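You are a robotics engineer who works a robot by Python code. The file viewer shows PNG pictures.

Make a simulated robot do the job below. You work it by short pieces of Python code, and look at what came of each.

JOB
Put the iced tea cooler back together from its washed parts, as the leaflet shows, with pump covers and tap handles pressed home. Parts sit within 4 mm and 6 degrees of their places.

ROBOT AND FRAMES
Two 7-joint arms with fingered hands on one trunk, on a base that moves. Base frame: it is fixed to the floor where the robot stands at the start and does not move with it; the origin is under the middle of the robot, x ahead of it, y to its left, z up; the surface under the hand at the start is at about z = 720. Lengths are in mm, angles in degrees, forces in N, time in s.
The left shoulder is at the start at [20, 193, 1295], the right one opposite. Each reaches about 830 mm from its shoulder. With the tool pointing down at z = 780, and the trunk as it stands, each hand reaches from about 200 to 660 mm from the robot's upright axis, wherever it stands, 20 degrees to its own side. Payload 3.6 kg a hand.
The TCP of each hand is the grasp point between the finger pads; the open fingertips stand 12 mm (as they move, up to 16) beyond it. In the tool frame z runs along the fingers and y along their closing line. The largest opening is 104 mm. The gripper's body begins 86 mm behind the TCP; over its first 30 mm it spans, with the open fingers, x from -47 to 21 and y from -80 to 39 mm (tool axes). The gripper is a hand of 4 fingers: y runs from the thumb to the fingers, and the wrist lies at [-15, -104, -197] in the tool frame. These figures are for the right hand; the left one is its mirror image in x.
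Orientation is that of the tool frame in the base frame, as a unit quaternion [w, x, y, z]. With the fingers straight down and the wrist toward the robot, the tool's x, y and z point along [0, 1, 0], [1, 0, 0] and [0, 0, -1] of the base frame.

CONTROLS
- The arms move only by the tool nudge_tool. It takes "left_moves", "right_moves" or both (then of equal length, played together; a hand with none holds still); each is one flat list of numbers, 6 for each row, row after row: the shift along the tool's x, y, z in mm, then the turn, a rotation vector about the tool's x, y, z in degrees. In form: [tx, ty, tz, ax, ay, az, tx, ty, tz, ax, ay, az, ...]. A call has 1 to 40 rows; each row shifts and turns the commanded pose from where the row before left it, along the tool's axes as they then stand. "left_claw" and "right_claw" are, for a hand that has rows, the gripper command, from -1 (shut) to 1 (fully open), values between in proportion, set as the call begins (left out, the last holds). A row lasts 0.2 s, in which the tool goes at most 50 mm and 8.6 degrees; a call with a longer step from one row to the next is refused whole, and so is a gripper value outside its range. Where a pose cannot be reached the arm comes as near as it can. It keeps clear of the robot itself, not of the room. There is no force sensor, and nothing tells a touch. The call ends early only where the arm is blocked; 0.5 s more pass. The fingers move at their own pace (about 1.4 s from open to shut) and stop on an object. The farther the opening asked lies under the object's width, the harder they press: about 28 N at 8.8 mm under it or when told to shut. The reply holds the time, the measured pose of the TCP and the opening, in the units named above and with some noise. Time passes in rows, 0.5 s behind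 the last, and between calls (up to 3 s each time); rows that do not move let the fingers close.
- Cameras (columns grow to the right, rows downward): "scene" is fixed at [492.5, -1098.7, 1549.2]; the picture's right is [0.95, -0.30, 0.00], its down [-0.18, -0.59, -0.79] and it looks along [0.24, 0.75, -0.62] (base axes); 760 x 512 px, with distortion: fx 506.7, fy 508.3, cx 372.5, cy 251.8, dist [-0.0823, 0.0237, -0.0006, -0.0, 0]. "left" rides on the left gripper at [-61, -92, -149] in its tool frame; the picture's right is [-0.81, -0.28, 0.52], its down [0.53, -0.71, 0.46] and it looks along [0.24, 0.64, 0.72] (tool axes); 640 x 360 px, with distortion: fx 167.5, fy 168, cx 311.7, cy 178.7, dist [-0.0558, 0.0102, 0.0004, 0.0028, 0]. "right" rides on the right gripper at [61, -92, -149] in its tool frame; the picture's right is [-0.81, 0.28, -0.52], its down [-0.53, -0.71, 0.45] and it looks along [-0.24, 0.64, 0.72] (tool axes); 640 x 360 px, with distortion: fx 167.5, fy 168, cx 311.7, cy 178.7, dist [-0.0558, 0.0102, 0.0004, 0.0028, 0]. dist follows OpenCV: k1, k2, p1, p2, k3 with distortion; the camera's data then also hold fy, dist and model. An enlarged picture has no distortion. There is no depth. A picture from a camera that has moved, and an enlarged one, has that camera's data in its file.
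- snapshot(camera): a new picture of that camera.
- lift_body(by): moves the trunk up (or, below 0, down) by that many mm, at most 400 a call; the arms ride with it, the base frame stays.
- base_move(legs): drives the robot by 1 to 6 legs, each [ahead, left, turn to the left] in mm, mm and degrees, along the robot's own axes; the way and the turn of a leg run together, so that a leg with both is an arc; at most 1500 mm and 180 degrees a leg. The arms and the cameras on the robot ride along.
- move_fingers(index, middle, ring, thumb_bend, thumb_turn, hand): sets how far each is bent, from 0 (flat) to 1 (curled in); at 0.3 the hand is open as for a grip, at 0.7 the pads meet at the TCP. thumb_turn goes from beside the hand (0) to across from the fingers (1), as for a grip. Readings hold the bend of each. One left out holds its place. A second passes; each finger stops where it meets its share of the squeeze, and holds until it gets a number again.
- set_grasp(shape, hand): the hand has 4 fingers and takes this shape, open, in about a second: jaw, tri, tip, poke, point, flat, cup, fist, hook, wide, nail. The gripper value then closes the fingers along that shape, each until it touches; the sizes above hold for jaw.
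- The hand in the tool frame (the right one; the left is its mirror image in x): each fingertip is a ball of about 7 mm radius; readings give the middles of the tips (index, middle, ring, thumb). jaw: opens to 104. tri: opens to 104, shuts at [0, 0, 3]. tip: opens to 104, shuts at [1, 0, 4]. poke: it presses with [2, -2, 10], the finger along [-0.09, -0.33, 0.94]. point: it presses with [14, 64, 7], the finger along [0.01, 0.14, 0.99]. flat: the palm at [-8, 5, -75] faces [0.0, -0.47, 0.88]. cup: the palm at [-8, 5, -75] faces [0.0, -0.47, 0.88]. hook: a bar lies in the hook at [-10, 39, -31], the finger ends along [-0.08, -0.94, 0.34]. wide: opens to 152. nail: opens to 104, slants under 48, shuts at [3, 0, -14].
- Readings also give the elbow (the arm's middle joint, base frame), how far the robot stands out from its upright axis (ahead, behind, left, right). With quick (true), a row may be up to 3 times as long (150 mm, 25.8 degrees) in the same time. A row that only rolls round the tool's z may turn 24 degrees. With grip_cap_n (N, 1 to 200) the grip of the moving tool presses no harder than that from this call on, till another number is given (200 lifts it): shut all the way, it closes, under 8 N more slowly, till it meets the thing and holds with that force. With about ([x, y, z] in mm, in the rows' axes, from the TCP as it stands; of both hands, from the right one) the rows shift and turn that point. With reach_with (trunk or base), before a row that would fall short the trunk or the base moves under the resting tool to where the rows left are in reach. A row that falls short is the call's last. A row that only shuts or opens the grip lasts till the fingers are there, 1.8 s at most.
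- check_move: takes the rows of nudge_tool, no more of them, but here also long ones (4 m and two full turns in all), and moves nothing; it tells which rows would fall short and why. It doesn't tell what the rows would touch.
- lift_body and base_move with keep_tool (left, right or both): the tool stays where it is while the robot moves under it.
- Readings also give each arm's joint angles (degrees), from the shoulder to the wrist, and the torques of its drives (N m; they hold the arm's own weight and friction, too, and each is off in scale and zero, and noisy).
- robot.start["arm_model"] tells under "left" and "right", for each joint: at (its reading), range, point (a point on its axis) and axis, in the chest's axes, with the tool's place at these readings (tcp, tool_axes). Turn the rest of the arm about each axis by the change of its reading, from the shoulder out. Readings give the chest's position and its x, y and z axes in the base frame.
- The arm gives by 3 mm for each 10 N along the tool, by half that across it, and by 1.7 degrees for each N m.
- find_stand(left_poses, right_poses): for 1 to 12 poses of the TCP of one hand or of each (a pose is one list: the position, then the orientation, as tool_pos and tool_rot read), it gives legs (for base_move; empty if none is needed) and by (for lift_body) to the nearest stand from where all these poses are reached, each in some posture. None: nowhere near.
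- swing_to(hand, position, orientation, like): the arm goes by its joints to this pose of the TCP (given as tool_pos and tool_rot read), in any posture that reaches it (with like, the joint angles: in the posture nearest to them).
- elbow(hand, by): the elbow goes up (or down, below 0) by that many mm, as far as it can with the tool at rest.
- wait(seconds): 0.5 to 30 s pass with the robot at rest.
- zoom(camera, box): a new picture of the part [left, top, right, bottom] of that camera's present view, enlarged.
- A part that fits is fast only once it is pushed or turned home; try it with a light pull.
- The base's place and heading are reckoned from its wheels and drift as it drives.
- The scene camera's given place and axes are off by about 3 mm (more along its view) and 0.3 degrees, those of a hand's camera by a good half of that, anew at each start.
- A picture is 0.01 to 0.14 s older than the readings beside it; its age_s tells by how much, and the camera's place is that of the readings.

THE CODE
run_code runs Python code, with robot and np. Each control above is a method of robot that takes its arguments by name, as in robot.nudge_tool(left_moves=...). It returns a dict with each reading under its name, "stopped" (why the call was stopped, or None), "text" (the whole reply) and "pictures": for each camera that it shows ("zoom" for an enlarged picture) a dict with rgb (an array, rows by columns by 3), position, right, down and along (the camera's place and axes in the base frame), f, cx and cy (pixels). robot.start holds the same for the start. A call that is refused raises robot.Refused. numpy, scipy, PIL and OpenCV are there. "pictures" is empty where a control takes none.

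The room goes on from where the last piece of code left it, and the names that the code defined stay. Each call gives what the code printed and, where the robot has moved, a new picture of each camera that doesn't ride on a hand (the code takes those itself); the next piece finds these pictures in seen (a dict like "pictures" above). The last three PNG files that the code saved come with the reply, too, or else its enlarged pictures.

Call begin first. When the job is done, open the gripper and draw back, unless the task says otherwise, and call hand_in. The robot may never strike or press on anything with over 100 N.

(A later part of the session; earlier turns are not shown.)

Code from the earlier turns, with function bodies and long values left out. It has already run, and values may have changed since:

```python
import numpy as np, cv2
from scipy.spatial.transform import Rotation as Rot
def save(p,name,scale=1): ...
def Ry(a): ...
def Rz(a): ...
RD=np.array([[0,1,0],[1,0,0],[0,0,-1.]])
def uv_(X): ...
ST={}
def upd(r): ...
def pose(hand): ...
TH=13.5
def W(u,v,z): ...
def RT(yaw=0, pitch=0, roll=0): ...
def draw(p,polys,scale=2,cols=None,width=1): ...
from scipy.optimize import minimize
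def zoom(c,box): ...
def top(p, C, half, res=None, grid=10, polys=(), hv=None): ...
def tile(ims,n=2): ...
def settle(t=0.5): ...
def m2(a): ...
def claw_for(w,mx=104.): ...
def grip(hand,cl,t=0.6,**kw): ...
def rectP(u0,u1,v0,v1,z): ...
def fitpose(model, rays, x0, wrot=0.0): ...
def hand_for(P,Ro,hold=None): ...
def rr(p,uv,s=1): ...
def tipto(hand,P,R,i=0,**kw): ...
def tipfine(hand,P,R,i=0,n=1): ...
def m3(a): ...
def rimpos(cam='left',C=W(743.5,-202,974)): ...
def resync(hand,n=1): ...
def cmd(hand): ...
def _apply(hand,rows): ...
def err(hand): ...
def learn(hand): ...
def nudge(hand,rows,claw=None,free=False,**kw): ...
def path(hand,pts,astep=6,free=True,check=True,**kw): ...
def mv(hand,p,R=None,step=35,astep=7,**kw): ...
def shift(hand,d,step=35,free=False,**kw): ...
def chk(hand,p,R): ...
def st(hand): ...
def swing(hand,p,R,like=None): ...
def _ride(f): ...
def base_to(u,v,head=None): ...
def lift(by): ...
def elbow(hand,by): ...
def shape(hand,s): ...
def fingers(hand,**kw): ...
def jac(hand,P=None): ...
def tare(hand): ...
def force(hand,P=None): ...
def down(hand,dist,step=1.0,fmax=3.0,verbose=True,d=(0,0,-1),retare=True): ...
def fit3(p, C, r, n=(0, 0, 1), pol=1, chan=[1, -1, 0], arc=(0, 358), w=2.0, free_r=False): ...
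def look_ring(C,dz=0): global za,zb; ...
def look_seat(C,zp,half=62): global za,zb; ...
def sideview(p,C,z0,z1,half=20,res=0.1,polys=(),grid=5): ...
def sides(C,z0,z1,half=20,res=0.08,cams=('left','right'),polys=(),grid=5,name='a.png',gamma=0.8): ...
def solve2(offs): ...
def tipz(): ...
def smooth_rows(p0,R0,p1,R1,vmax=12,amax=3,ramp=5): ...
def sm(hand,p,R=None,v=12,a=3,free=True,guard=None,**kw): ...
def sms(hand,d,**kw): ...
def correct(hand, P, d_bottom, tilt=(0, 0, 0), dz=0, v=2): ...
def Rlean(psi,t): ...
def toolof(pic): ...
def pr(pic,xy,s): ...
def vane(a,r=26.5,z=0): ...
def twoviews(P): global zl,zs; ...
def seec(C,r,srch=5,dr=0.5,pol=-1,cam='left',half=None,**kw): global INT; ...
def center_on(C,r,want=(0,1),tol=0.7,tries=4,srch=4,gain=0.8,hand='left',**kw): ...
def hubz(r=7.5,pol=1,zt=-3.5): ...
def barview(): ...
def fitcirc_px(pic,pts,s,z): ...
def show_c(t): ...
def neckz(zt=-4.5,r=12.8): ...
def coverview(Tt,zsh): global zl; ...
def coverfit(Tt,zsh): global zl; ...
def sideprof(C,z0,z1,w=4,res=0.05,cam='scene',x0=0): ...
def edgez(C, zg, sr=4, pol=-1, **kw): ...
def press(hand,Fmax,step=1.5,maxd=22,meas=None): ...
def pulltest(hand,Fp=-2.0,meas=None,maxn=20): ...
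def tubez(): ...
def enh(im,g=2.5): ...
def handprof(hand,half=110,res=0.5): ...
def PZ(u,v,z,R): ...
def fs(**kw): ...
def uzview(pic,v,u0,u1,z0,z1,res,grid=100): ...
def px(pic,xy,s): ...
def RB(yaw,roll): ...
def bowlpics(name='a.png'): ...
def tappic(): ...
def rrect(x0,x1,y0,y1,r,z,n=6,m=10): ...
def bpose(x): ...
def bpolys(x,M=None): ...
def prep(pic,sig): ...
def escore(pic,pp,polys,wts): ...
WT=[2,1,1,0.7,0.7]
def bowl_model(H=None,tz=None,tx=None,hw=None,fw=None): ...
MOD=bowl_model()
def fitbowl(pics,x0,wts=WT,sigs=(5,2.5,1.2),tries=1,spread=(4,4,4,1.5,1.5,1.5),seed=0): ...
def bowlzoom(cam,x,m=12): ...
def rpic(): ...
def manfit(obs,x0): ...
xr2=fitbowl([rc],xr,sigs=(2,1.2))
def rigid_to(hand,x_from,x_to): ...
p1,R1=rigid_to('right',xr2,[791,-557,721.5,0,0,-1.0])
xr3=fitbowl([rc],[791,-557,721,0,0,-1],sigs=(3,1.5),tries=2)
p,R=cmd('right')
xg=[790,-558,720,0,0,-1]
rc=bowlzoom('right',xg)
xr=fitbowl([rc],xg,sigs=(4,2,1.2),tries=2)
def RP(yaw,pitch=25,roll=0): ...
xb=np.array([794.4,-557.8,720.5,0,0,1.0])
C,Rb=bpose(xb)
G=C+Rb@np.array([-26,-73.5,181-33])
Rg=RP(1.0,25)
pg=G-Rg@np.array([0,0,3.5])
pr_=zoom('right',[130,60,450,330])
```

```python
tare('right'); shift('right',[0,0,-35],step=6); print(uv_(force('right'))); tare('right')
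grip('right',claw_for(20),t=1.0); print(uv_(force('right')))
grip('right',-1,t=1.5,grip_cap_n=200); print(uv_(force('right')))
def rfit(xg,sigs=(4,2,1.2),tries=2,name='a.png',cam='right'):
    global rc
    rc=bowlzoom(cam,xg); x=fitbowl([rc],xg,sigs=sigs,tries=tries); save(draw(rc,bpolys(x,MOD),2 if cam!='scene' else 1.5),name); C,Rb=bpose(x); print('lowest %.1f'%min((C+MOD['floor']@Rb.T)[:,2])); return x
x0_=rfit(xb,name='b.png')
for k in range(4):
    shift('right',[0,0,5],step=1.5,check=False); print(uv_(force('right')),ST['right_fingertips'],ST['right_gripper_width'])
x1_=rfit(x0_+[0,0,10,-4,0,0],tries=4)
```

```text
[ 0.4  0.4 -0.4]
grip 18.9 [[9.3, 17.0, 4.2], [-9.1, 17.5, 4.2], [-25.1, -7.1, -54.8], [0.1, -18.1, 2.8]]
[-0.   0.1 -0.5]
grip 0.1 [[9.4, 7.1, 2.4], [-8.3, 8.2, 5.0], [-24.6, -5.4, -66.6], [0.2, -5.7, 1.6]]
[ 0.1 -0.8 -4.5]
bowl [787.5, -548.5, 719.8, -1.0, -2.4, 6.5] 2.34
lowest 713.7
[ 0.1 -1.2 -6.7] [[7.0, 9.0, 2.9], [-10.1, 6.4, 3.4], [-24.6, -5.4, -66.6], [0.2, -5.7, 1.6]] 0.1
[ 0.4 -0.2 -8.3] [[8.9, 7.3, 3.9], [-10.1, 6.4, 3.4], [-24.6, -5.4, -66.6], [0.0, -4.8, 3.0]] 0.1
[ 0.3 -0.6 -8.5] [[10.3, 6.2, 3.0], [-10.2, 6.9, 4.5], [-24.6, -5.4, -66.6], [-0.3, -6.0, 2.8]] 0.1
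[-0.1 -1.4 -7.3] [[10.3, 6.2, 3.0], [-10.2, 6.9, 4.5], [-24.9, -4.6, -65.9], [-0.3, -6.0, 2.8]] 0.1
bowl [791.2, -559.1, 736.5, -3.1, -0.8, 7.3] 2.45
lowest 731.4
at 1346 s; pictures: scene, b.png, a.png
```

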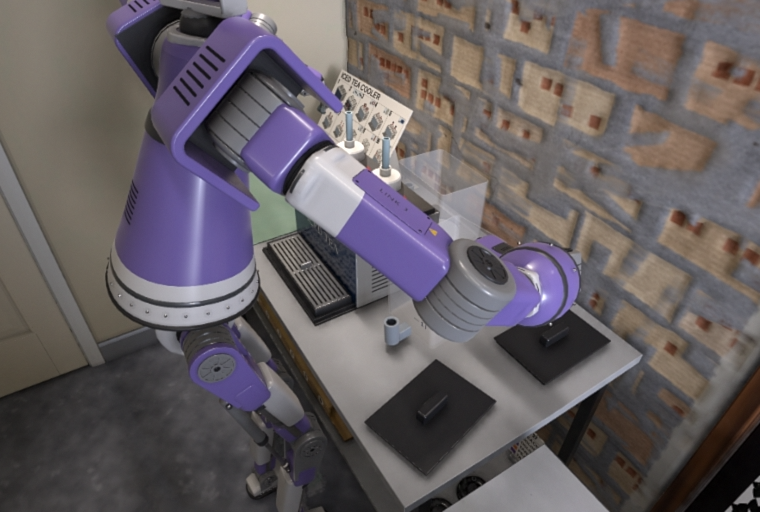

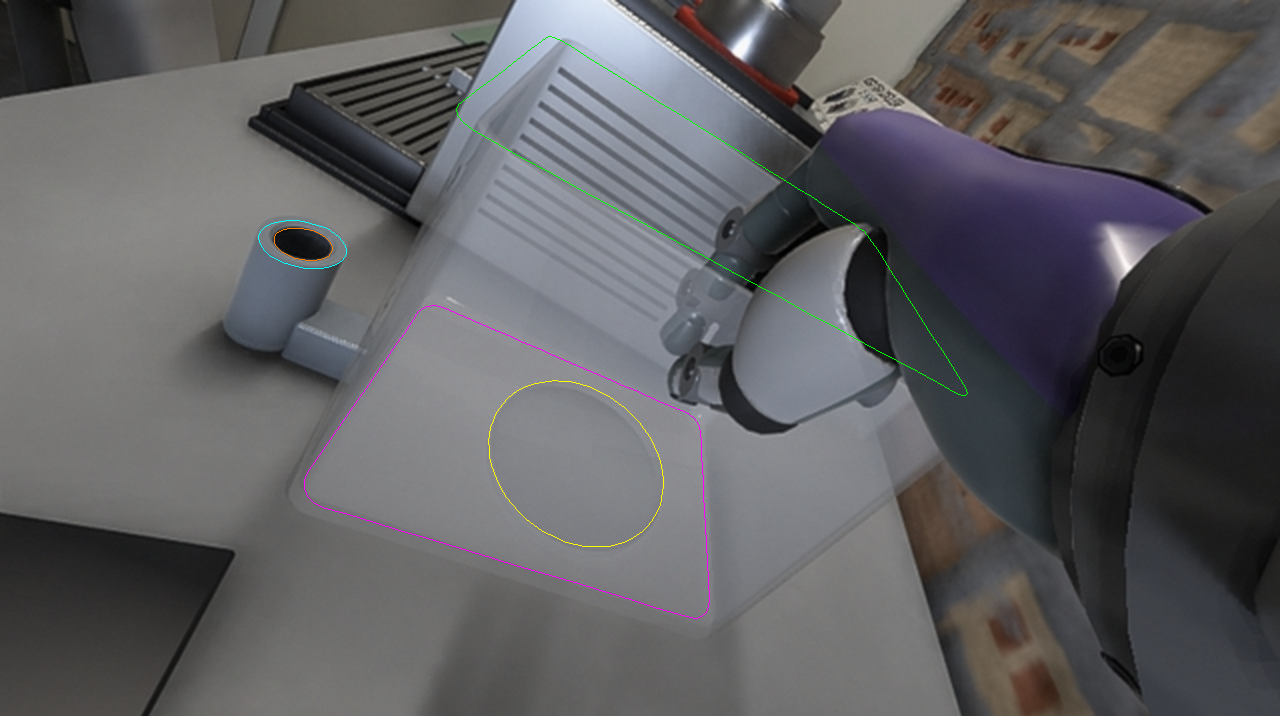

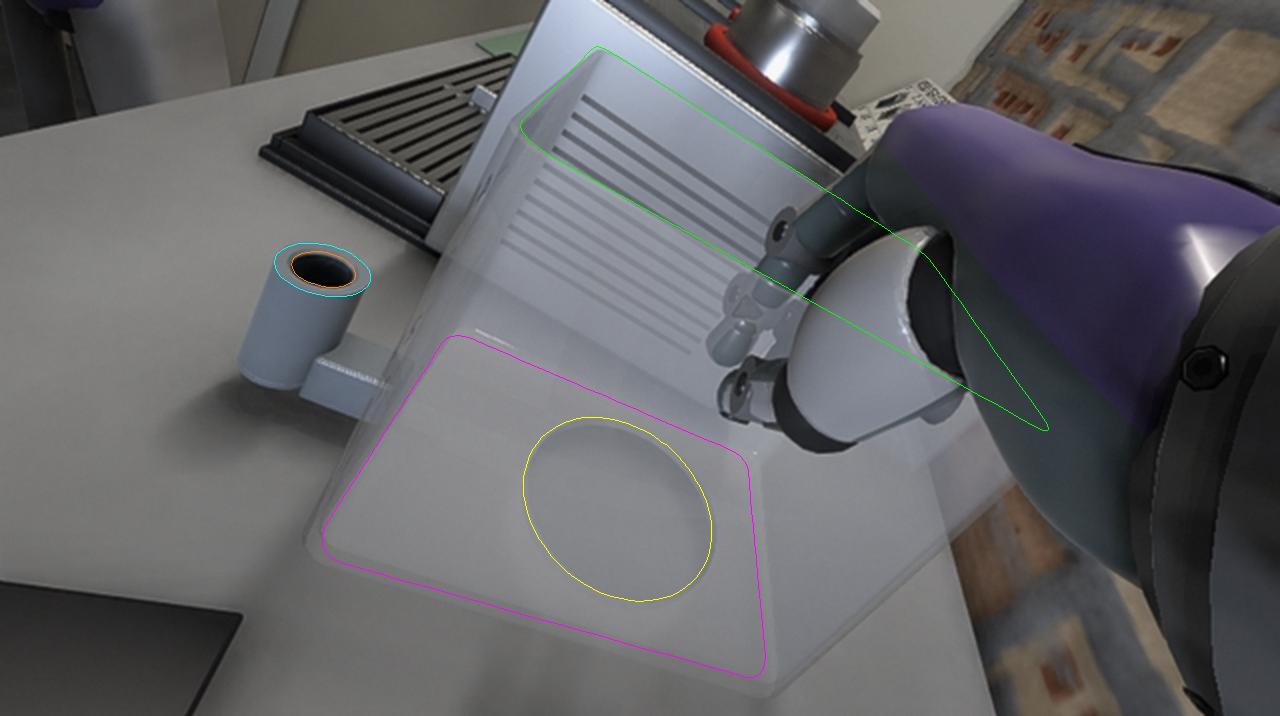

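```python
def rpic(): return zoom('right',[130,60,450,340])
r0=rpic()
sms('right',W(0,0,15),v=4); sms('right',W(-60,0,0),v=12); sms('right',W(30,0,0),v=12); r1=rpic(); print(ST['right_fingertips'])
settle(20); r2=rpic(); print(ST['right_fingertips'])
save(tile([enh(r['rgb'],1.8)[:,100:520] for r in (r0,r1,r2)],3),'b.png',1.3)
x2_=rfit(x1_+[-30,0,15,0,0,0],tries=4)
```

```text
[[6.6, 8.3, 4.5], [-8.6, 7.6, 4.1], [-24.9, -4.6, -65.9], [-1.5, -6.1, 3.1]]
[[9.2, 6.7, 2.8], [-8.6, 7.6, 4.1], [-24.9, -4.6, -65.9], [0.8, -5.8, 2.9]]
bowl [767.1, -516.0, 754.5, -14.2, 0.2, 20.7] 2.47
lowest 734.2
at 1373 s; pictures: scene, b.png, a.png
```

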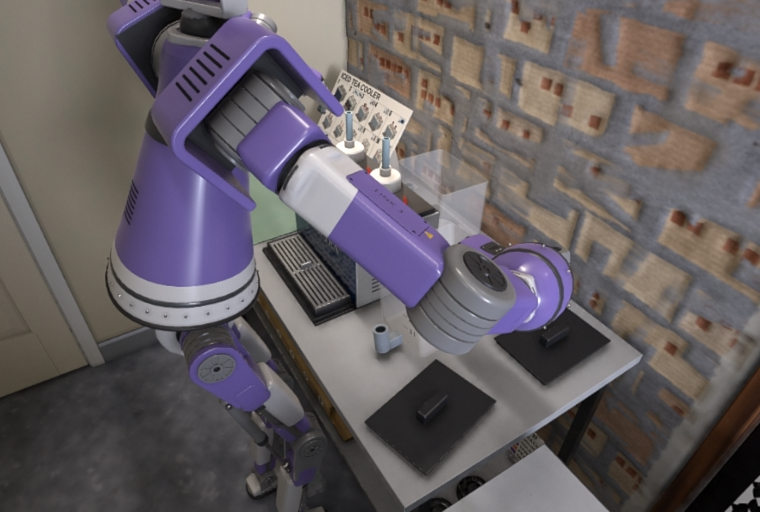

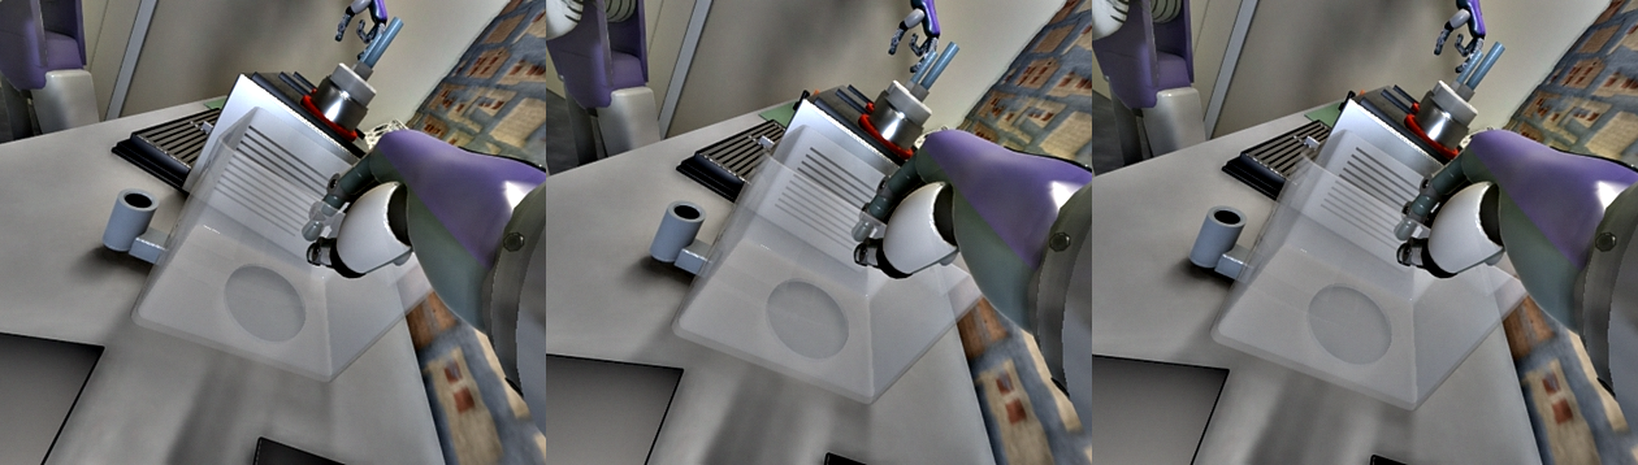

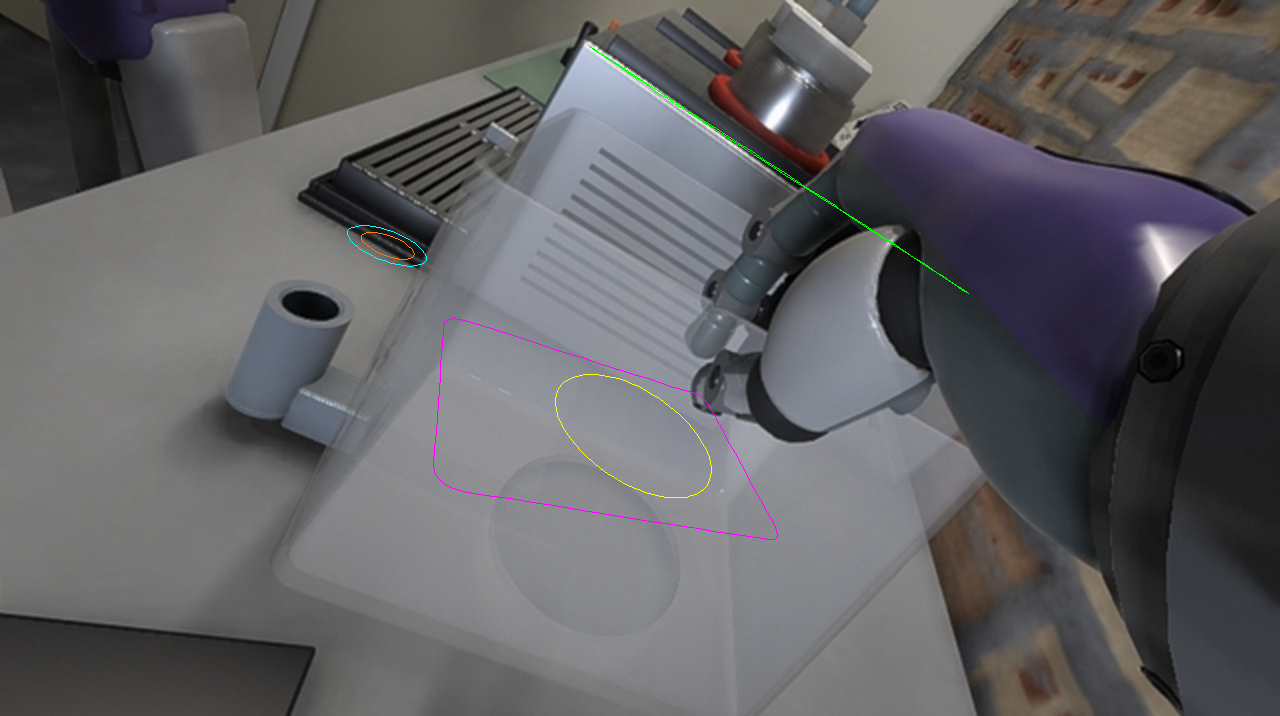

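```python
x2_=manfit([(rc,2,dict(rFL=(575,108),rFR=(485,168),fFR=(275,572),tap=(310,303),hole=(585,545)))],x1_+[-30,0,0,0,0,0])
x2_=fitbowl([rc],x2_,sigs=(2,1.2)); save(draw(rc,bpolys(x2_,MOD),2),'a.png')
def inbowl(x,hand='right',pic=None):
    C,Rb=bpose(x); p,R=toolof(pic) if pic else pose(hand); print('lowest %.1f'%min((C+MOD['floor']@Rb.T)[:,2]),'tips in bowl',np.round((p+np.array(ST[hand+'_fingertips'])@R.T-C)@Rb,1).tolist())
inbowl(x2_,pic=rc); print(uv_(force('right')))
```

```text
manual [764.9, -579.9, 731.6, -8.7, -1.2, 2.6] 2.1
bowl [765.4, -580.4, 733.0, -7.9, -0.7, 2.7] 2.71
lowest 722.2 tips in bowl [[-36.4, -68.3, 165.7], [-18.6, -67.4, 164.8], [-2.9, -116.4, 216.4], [-28.4, -78.9, 158.6]]
[-0.  -1.2 -6.6]
at 1373 s; pictures: a.png
```

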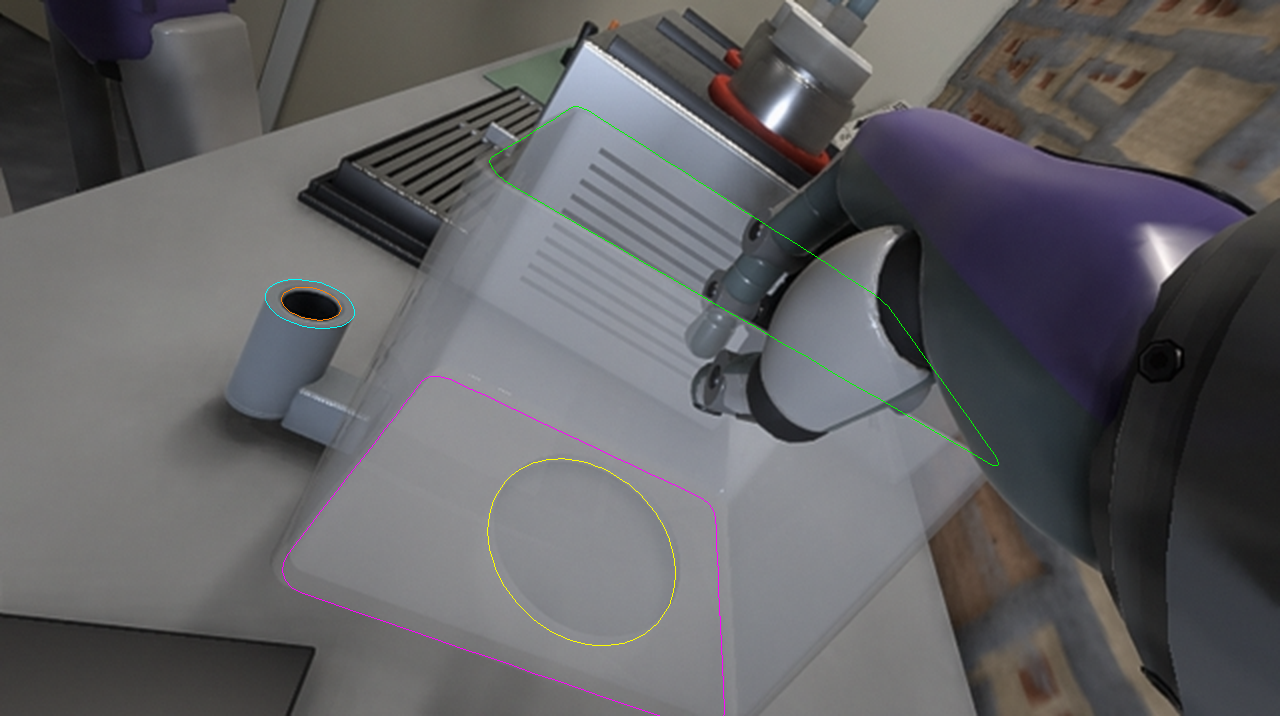

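```python
p1,R1=rigid_to('right',x2_,[750,-556,721,0,0,0]); print(uv_(p1))
tare('right'); sm('right',p1,R1,v=2.5,a=1.2,free=False); print(uv_(force('right')),ST['right_fingertips'])
x3_=rfit([750,-556,721,0,0,0],sigs=(3,1.5),tries=2)
zl_=zoom('scene',[350,280,640,490]); save(top(zl_,W(760,-760,728),320,0.6,20,hv=160),'b.png')
```

```text
[ 723.5 -631.3  886.3]
[ 2.   1.  -0.4] [[10.4, 7.5, 4.3], [-8.6, 7.6, 4.1], [-24.9, -4.6, -65.9], [0.8, -5.8, 2.9]]
bowl [748.9, -550.5, 715.1, -1.9, -0.2, -0.9] 2.65
lowest 712.4
at 1376 s; pictures: scene, a.png, b.png
```

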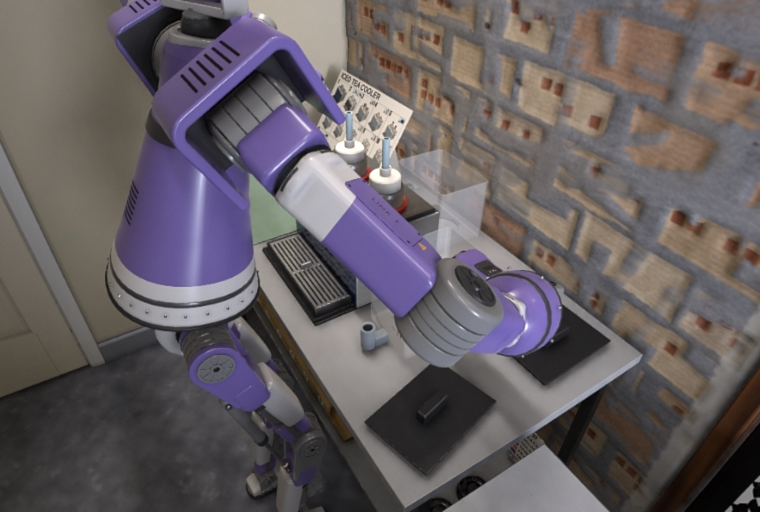

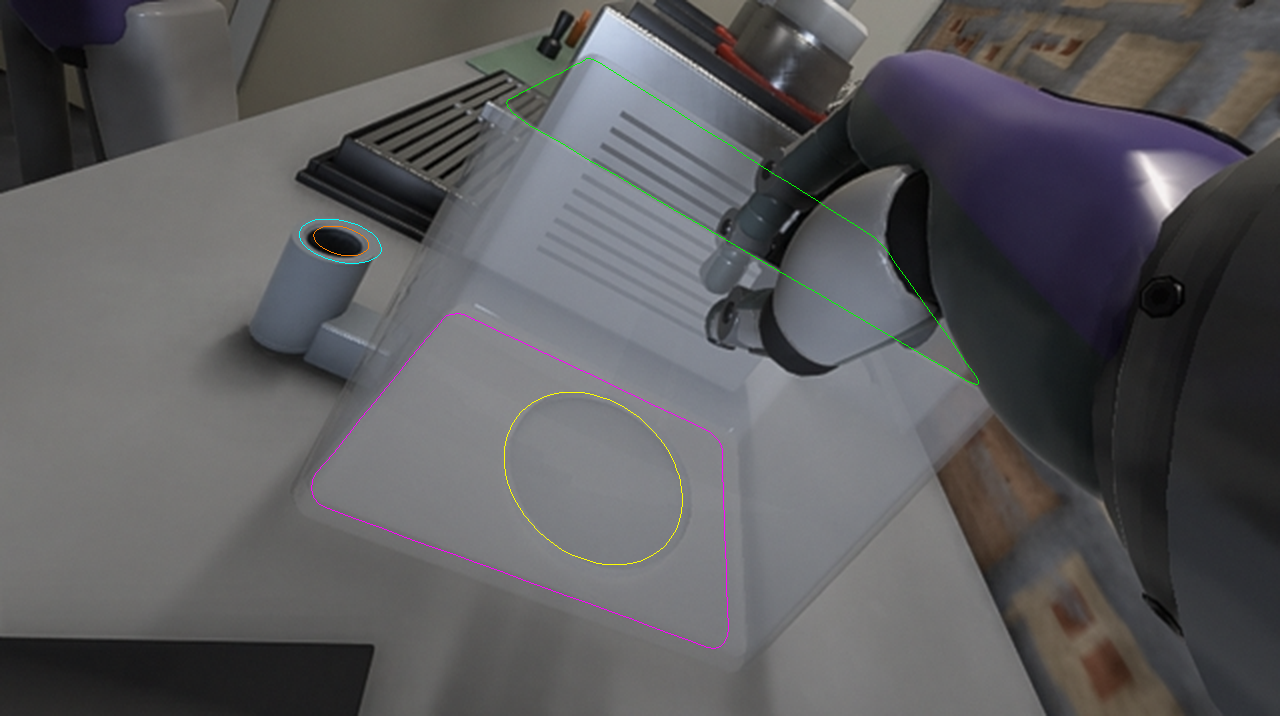

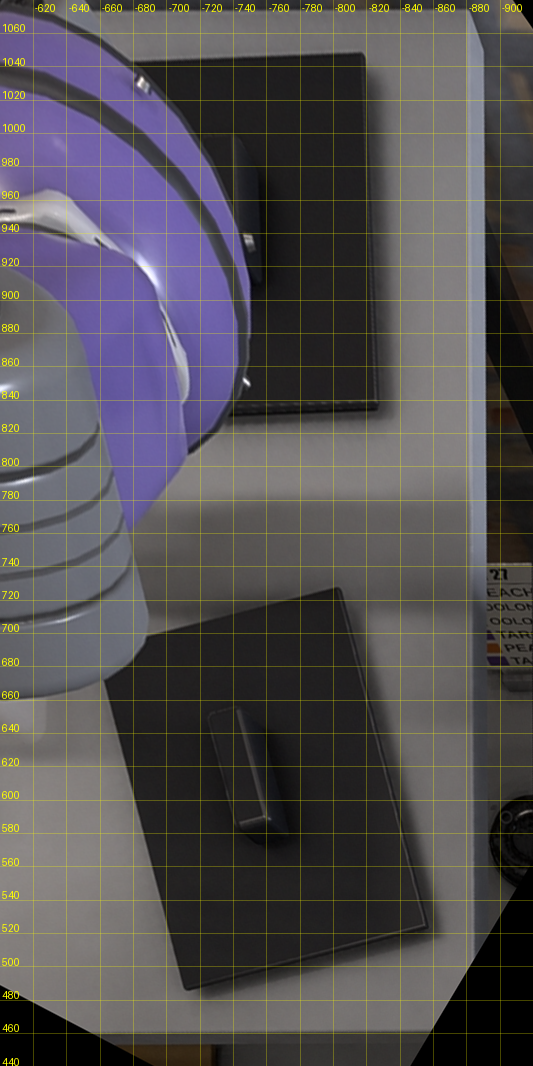

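```python
tare('right'); down('right',6,1.5,fmax=4.0,retare=False)
grip('right',claw_for(12),t=0.8); print(uv_(force('right')))
grip('right',claw_for(60),t=1.2); print(uv_(force('right')))
shift('right',[0,0,80],step=10); resync('right',2)
xb=rfit([750,-556,720,0,0,0],tries=2)
```

```text
cmd z 884.8 z 886.3 err [-1.3  0.4  1.5] F [-0.1 -0.2  0.1]
  cmd z 883.3 z 883.5 err [-0.3  0.6  0.2] F [-0.1 -0.1  0.2]
  cmd z 881.8 z 883.3 err [-0.4  0.5  1.5] F [0.5 2.4 2. ]
  cmd z 880.3 z 883.7 err [-1.9 -0.6  3.4] F [-1.5  0.2  7.8]
grip 12.9 [[8.3, 13.3, 3.8], [-9.2, 14.3, 4.8], [-25.2, -6.8, -55.0], [0.2, -13.5, 3.1]]
[-0.3  1.3  5.4]
grip 59.1 [[7.5, 36.6, 4.1], [-8.7, 36.6, 4.5], [-25.2, -6.8, -55.0], [0.3, -37.9, 3.3]]
[0.  1.1 5.7]
bowl [747.8, -559.5, 721.2, -0.6, 0.0, -1.4] 2.97
lowest 720.4
at 1386 s; pictures: scene, a.png
```

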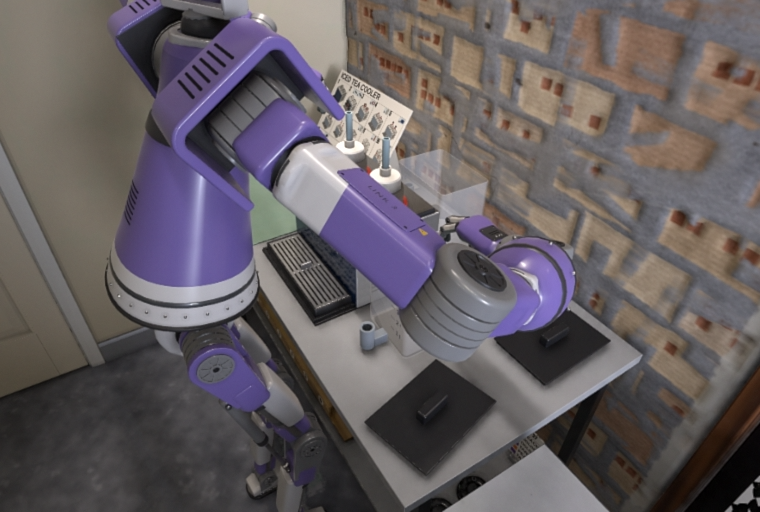

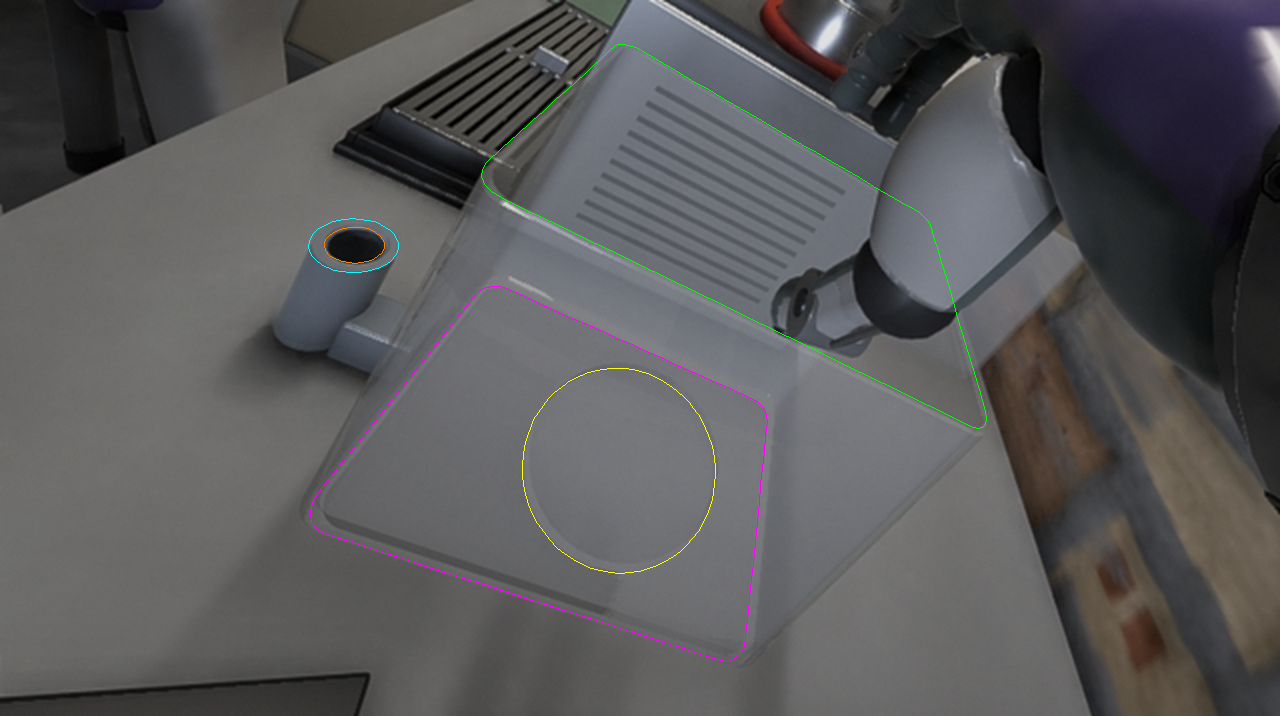

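```python
shift('right',[0,0,30],step=15)
base_to(230,-420); st('left'); st('right')
C,Rb=bpose(xb)
def grips(x,depth=34):
    C,Rb=bpose(x); R=Rb@RD
    return (C+Rb@np.array([-119.7,0,181-depth+3.5]),R),(C+Rb@np.array([87.4,0,181-depth+3.5]),R)
xb[2:5]=[720.5,0,0]
(gl,Rl),(gr,Rr)=grips(xb); print(uv_(gl),uv_(gr))
path('right',[(W(740,-640,1010),RT(45,10),20),(gr+[0,0,100],Rr,20)],astep=6); st('right')
path('left',[(W(570,-300,1040),RT(0),25),(W(590,-500,1010),RT(0),25),(gl+[0,0,100],Rl,20)]); st('left')
grip('left',claw_for(56)); grip('right',claw_for(56))
```

```text
base [ 233.1 -417.4] 13.6
left [ 565.2  -59.6 1049.5] err [ 2.7 -2.2 -1.7] [ 0.1 -0.  -0.1] w 50.0 q [ 34 111 -45 135  53 -34  59] elb [ 236   68 1388]
right [ 585.9 -620.9  990.5] err [ 2.5 -1.2 -2.7] [0.2 0.1 0. ] w 59.1 q [  48   71  -59   96  148  -61 -100] elb [ 342 -901 1200]
[ 628.1 -556.6  871. ] [ 835.1 -561.7  871. ]
right [ 840.9 -563.5  968. ] err [ 3.8 -1.2 -2. ] [0.2 0.2 0.2] w 59.1 q [ 80  33 -78  79  43 -62  54] elb [ 514 -757 1192]
Traceback (most recent call last):
  File "code205", line 10, in <module>
    path('left',[(W(570,-300,1040),RT(0),25),(W(590,-500,1010),RT(0),25),(gl+[0,0,100],Rl,20)]); st('left')
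    ~~~~^^^^^^^^^^^^^^^^^^^^^^^^^^^^^^^^^^^^^^^^^^^^^^^^^^^^^^^^^^^^^^^^^^^^^^^^^^^^^^^^^^^^^^^
RuntimeError: left hand would fall short: row 4, 5, 6, 7, 8, 9, 10, 11, 13 (row 4: joint 4 at its end (1 is at the shoulder); short by 18.0 mm and 0.0 degrees; another posture of the arm reaches the last pose; with reach_with the robot looks for a place from which the rows are in reach)
left fingertips at the last pose, as now bent (base frame): [[777.0, -398.0, 964.0], [773.0, -380.0, 964.0], [732.0, -373.0, 1024.0], [711.0, -403
at 1393 s; pictures: scene
```

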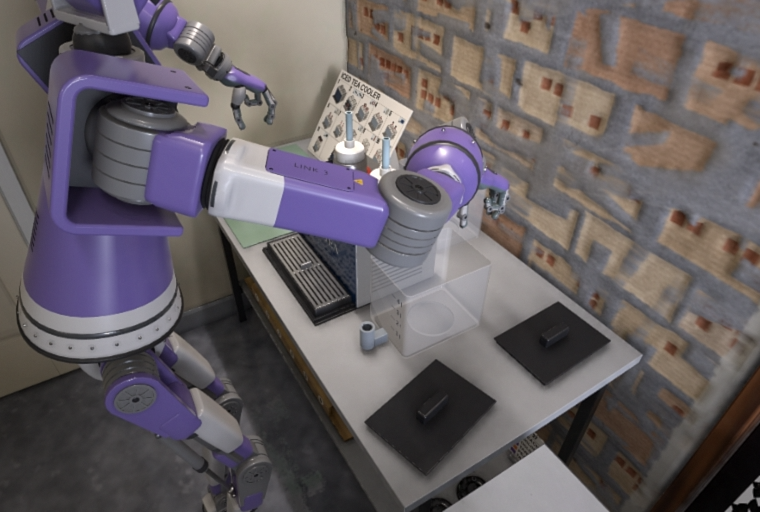

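```python
path('left',[(W(625,-130,1010),RT(-25),25),(W(635,-350,990),RT(-45),25),(W(640,-500,985),RT(-30),25)]); st('left')
print(chk('left',gl+[0,0,100],Rl)[:300])
mv('left',gl+[0,0,100],Rl,step=15,astep=5); st('left')
grip('left',claw_for(56)); grip('right',claw_for(56))
```

```text
left [ 644.1 -502.2  981.5] err [ 3.  -1.7 -2.6] [ 0.1  0.1 -0. ] w 50.0 q [ 52  12 -58 111  21 -89  37] elb [ 463 -189 1063]
every row is in reach
left fingertips at the last pose, as now bent (base frame): [[776.0, -398.0, 965.0], [772.0, -380.0, 965.0], [731.0, -372.0, 1025.0], [710.0, -402.0, 966.0]]
left [ 629.9 -557.6  969.6] err [ 1.5 -0.8 -1.1] [ 0.1  0.1 -0.3] w 50.0 q [  54   -4  -68  100    4 -104   67] elb [ 468 -275 1067]
grip 55.4 [[-9.4, 35.5, 4.1], [8.3, 35.0, 4.1], [25.1, -7.0, -55.8], [0.0, -35.6, 3.5]]
grip 56.0 [[8.3, 34.8, 4.7], [-9.7, 34.6, 3.5], [-25.2, -6.8, -55.0], [0.1, -35.8, 2.9]]
at 1402 s; pictures: scene
```

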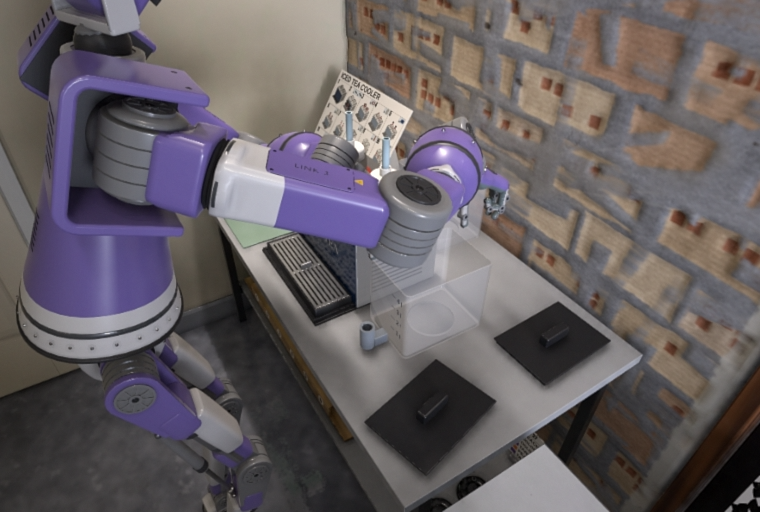

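```python
def rows_seq(hand,poses):
    p,R=cmd(hand); rows=[]
    for p1,R1 in poses:
        rows+=list(R.T@(p1-p))+list(np.degrees(Rot.from_matrix(R.T@R1).as_rotvec())); p,R=p1,R1
    return [float(a) for a in rows]
def chk2(ds,n=None):
    # ds: list of cumulative offsets for both hands
    P={h_:[] for h_ in ('left','right')}
    for h_ in P:
        p,R=cmd(h_); last=np.zeros(3)
        for d in ds:
            k=max(1,int(np.ceil(np.linalg.norm(d-last)/50)))
            P[h_]+=[(p+last+(d-last)*i/k,R) for i in range(1,k+1)]; last=d
    t=robot.check_move(left_moves=rows_seq('left',P['left']),right_moves=rows_seq('right',P['right']))['text']
    print(len(P['left']),'rows:',' | '.join(l[:330] for l in t.split('\n') if 'fingertips' not in l))
Z=lambda z:np.array([0,0,z*1.])
chk2([Z(-100)]); chk2([Z(-100),Z(285)]); chk2([Z(-100),Z(285),W(0,200,285)]); chk2([Z(-100),Z(285),W(0,200,285),W(0,200,100)])
```

```text
2 rows: every row is in reach
10 rows: every row is in reach
14 rows: every row is in reach
18 rows: every row is in reach
at 1402 s; pictures: scene
```

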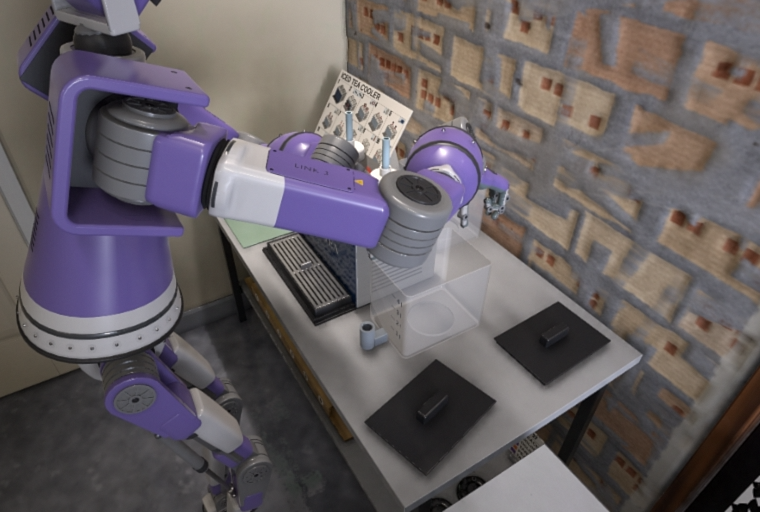

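```python
H2=('left','right')
def nudge2(rl,rr,claws=None,free=False,check=True,**kw):
    if check:
        c=robot.check_move(left_moves=rl,right_moves=rr)['text']
        if not c.startswith('every'): raise RuntimeError(c[:420])
    a=dict(left_moves=rl,right_moves=rr); a.update(kw)
    if claws is not None: a['left_claw'],a['right_claw']=float(claws[0]),float(claws[1])
    r=upd(robot.nudge_tool(**a)); _apply('left',rl); _apply('right',rr)
    if 'short' in r['text'] or r['stopped']:
        print([x for x in r['text'].split('\n') if 'short' in x]); resync('left'); resync('right'); raise RuntimeError('short or stopped')
    if free: learn('left'); learn('right')
    return r
def sm2(d=(0,0,0),rot=(0,0,0),about=None,v=8,a=1.5,ramp=5,free=False,check=True,show=True):
    # rigid move of both hands: shift d (base frame), turn rot (table-frame rotation vector, deg) about a point
    d=np.array(d,float); rv=np.radians(Rz(TH)@np.array(rot,float)); P0={h_:cmd(h_) for h_ in H2}
    A=np.array(about,float) if about is not None else (P0['left'][0]+P0['right'][0])/2
    need=max(np.linalg.norm(d)/v,np.degrees(np.linalg.norm(rv))/a,1e-3); n=max(2,int(np.ceil(need+ramp if need>ramp else 2*np.sqrt(need*ramp)))); assert n<=40,n
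    k=np.arange(n)+.5; w=np.minimum(1,np.minimum(k,n-k)/min(ramp,n/2.)); s=np.cumsum(w)/w.sum()
    rows=[]
    for h_ in H2:
        p,R=P0[h_]; rows.append(rows_seq(h_,[(A+d*t+Rot.from_rotvec(rv*t).as_matrix()@(p-A),Rot.from_rotvec(rv*t).as_matrix()@R) for t in s]))
    t0=ST['clock']; r=nudge2(rows[0],rows[1],free=free,check=check)
    if show: print('n',n,'dt %.1f'%(ST['clock']-t0),'L',uv_(pose('left')[0]),uv_(err('left')[0]),np.round(ST['left_joint angles']).astype(int),'R',uv_(pose('right')[0]),uv_(err('right')[0]),np.round(ST['right_joint angles']).astype(int))
    return r
def grip2(cl,cr,t=1.2,**kw):
    z=[0.]*6*int(round(t/0.2)); r=nudge2(z,z,claws=(cl,cr),check=False,**kw); print('L',ST['left_gripper_width'],ST['left_fingertips'],'\nR',ST['right_gripper_width'],ST['right_fingertips']); return r
resync('left',2); resync('right',2)
for k in range(4): sm2(Z(71),v=12,free=True)
for k in range(3): sm2(W(0,66,0),v=12,free=True)
for k in range(2): sm2(Z(-75),v=12,free=True)
print(ST['left_elbow'],ST['right_elbow'],ST['chest position'])
```

```text
n 11 dt 2.6 L [ 630.5 -558.9 1039.9] [ 0.1 -1.1 -0.5] [  74   -2  -76  103   25 -108   82] R [ 838.7 -562.4 1036.9] [-1.4  0.5 -1.3] [ 87  35 -76  84  48 -69  53]
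n 11 dt 2.5 L [ 629.9 -557.2 1111.1] [-0.4  0.4 -0.2] [  95    0  -81  104   48 -105   93] R [ 838.4 -562.9 1107.5] [-1.3  0.1 -1.3] [ 93  35 -73  85  54 -76  50]
n 11 dt 2.5 L [ 629.6 -558.5 1180.7] [-0.5 -0.7 -1.3] [114   0 -85 102  66 -98  96] R [ 839.2 -563.8 1177.4] [-0.4 -0.7 -1.9] [100  34 -70  83  58 -83  47]
n 11 dt 2.6 L [ 629.8 -557.6 1253.1] [-0.3  0.2  0.1] [125   1 -83  96  76 -97  92] R [ 837.5 -563.9 1249.2] [-1.7 -0.7 -0.9] [107  31 -68  77  62 -88  43]
n 11 dt 2.7 L [ 628.4 -491.9 1250.9] [-1.4 -0.1 -1.8] [125  13 -82 108  78 -97  92] R [ 838.8 -497.8 1251.4] [-0.4 -0.4  1.1] [108  22 -69  74  60 -90  48]
n 11 dt 2.7 L [ 628.  -427.1 1253.7] [-1.6 -1.1  0.9] [126  25 -82 117  80 -97  89] R [ 838.6 -431.1 1252. ] [-0.4  0.2  1.5] [110  12 -71  67  58 -90  52]
n 11 dt 2.6 L [ 627.7 -361.1 1252.4] [-1.7 -1.  -0.4] [124  37 -80 124  80 -96  83] R [ 837.9 -365.5 1252. ] [-1.  -0.2  1.3] [112   1 -72  56  57 -89  53]
n 12 dt 2.8 L [ 628.4 -359.5 1177.2] [-0.9  0.5 -0.5] [116  39 -87 130  69 -92  89] R [ 839.6 -364.9 1176.5] [0.6 0.4 0.7] [104   4 -76  63  54 -84  58]
n 12 dt 2.7 L [ 629.9 -361.5 1102.6] [ 0.5 -1.4 -0.1] [108  39 -94 132  56 -88  93] R [ 837.8 -365.3 1099.6] [-1.1 -0.  -1.1] [ 97   5 -79  66  48 -80  62]
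[510.7, 65.6, 1315.5] [694.3, -463.2, 1268.8] [325.1, -355.8, 1296.7]
at 1425 s; pictures: scene
```

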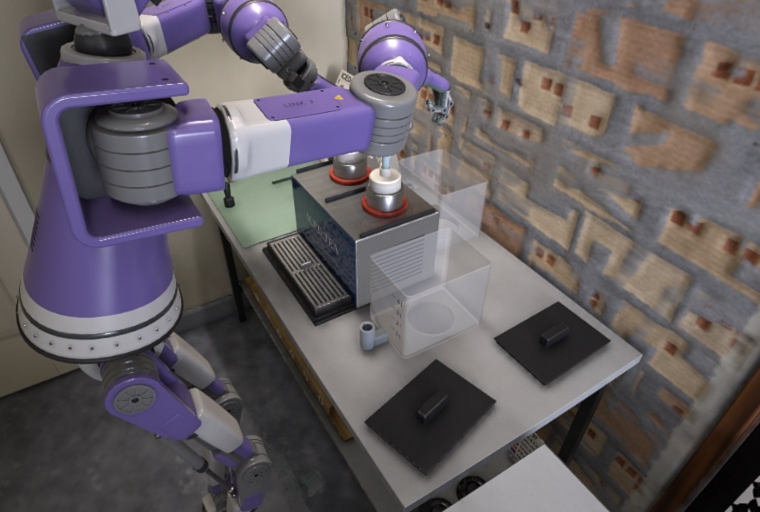

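```python
sm2(W(0,-198,0),v=14,free=True); sm2(Z(-140),v=14,free=True)
xL=rfit(xb,cam='left',name='a.png'); xR=rfit(xb,cam='right',name='b.png')
```

```text
n 20 dt 4.3 L [ 631.3 -557.9 1102.8] [1.8 0.3 0.1] [107   0 -93 104  58 -94 101] R [ 838.5 -563.9 1100.9] [-0.4 -0.6  0.2] [ 94  36 -77  85  55 -74  52]
n 15 dt 3.6 L [ 628.7 -556.8  962.7] [-0.8  1.3 -0. ] [  94   -2 -107   99   42  -85  108] R [ 838.8 -561.7  961.9] [-0.   1.5  1.1] [ 81  33 -81  79  44 -60  56]
bowl [754.0, -557.9, 715.1, -0.3, -3.6, -2.5] 2.95
lowest 707.5
bowl [748.7, -556.0, 721.2, 0.2, -1.1, -1.9] 1.75
lowest 718.7
at 1433 s; pictures: scene, a.png, b.png
```

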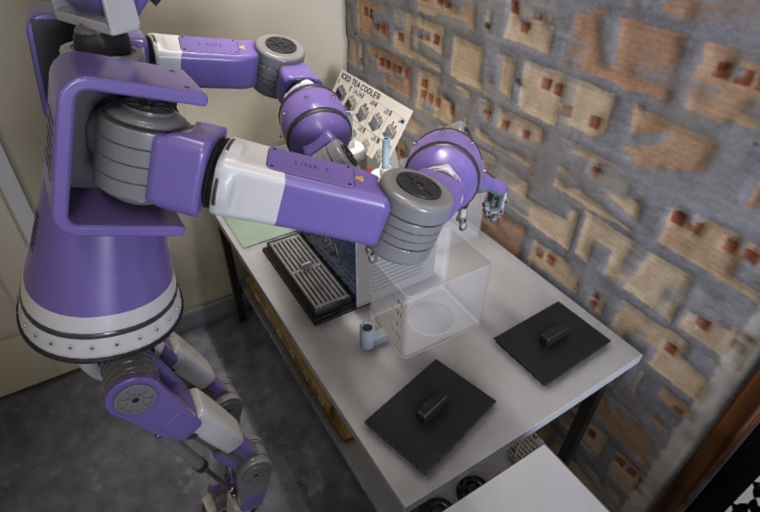

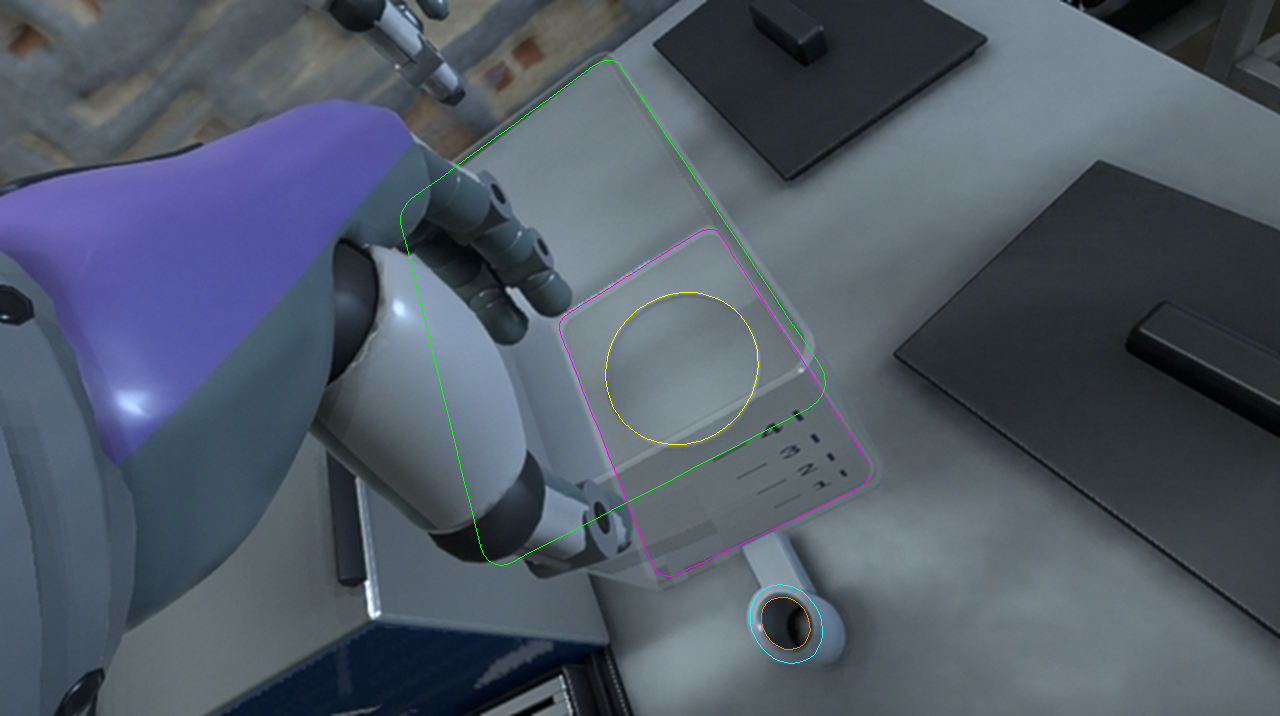

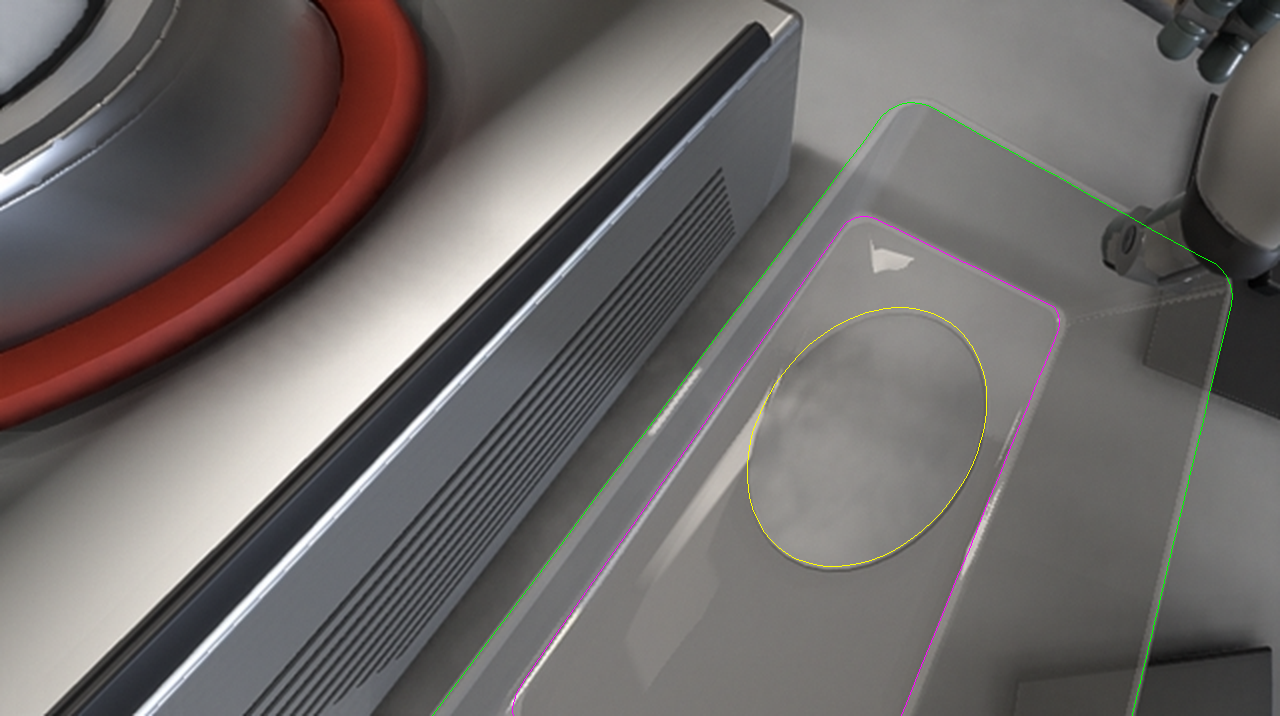

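```python
def fitflat(cam,x0,z=720.5,name=None,sigs=(5,2.5,1.2)):
    global rc
    rc=bowlzoom(cam,x0); y=np.array([x0[0],x0[1],x0[5]],float)
    for s in sigs:
        q=prep(rc,s); f=lambda y:-escore(rc,q,bpolys([y[0],y[1],z,0,0,y[2]],MOD),WT)
        r=minimize(f,y,method='Nelder-Mead',options=dict(initial_simplex=np.vstack([y,y+np.diag([1,1,.4])*s]),maxfev=200)); y=r.x
    x=np.array([y[0],y[1],z,0,0,y[2]]); print(cam,np.round(x,1).tolist(),round(-r.fun,2))
    if name: save(draw(rc,bpolys(x,MOD),1.5),name)
    return x
xL=fitflat('left',xb,name='a.png'); xR=fitflat('right',xb,name='b.png'); xS=fitflat('scene',xb+[5,6,0,0,0,0])
```

```text
left [749.4, -559.3, 720.5, 0.0, 0.0, -2.0] 3.04
right [748.8, -556.9, 720.5, 0.0, 0.0, -2.2] 1.55
scene [752.6, -553.1, 720.5, 0.0, 0.0, -1.2] 3.42
at 1433 s; pictures: a.png, b.png
```

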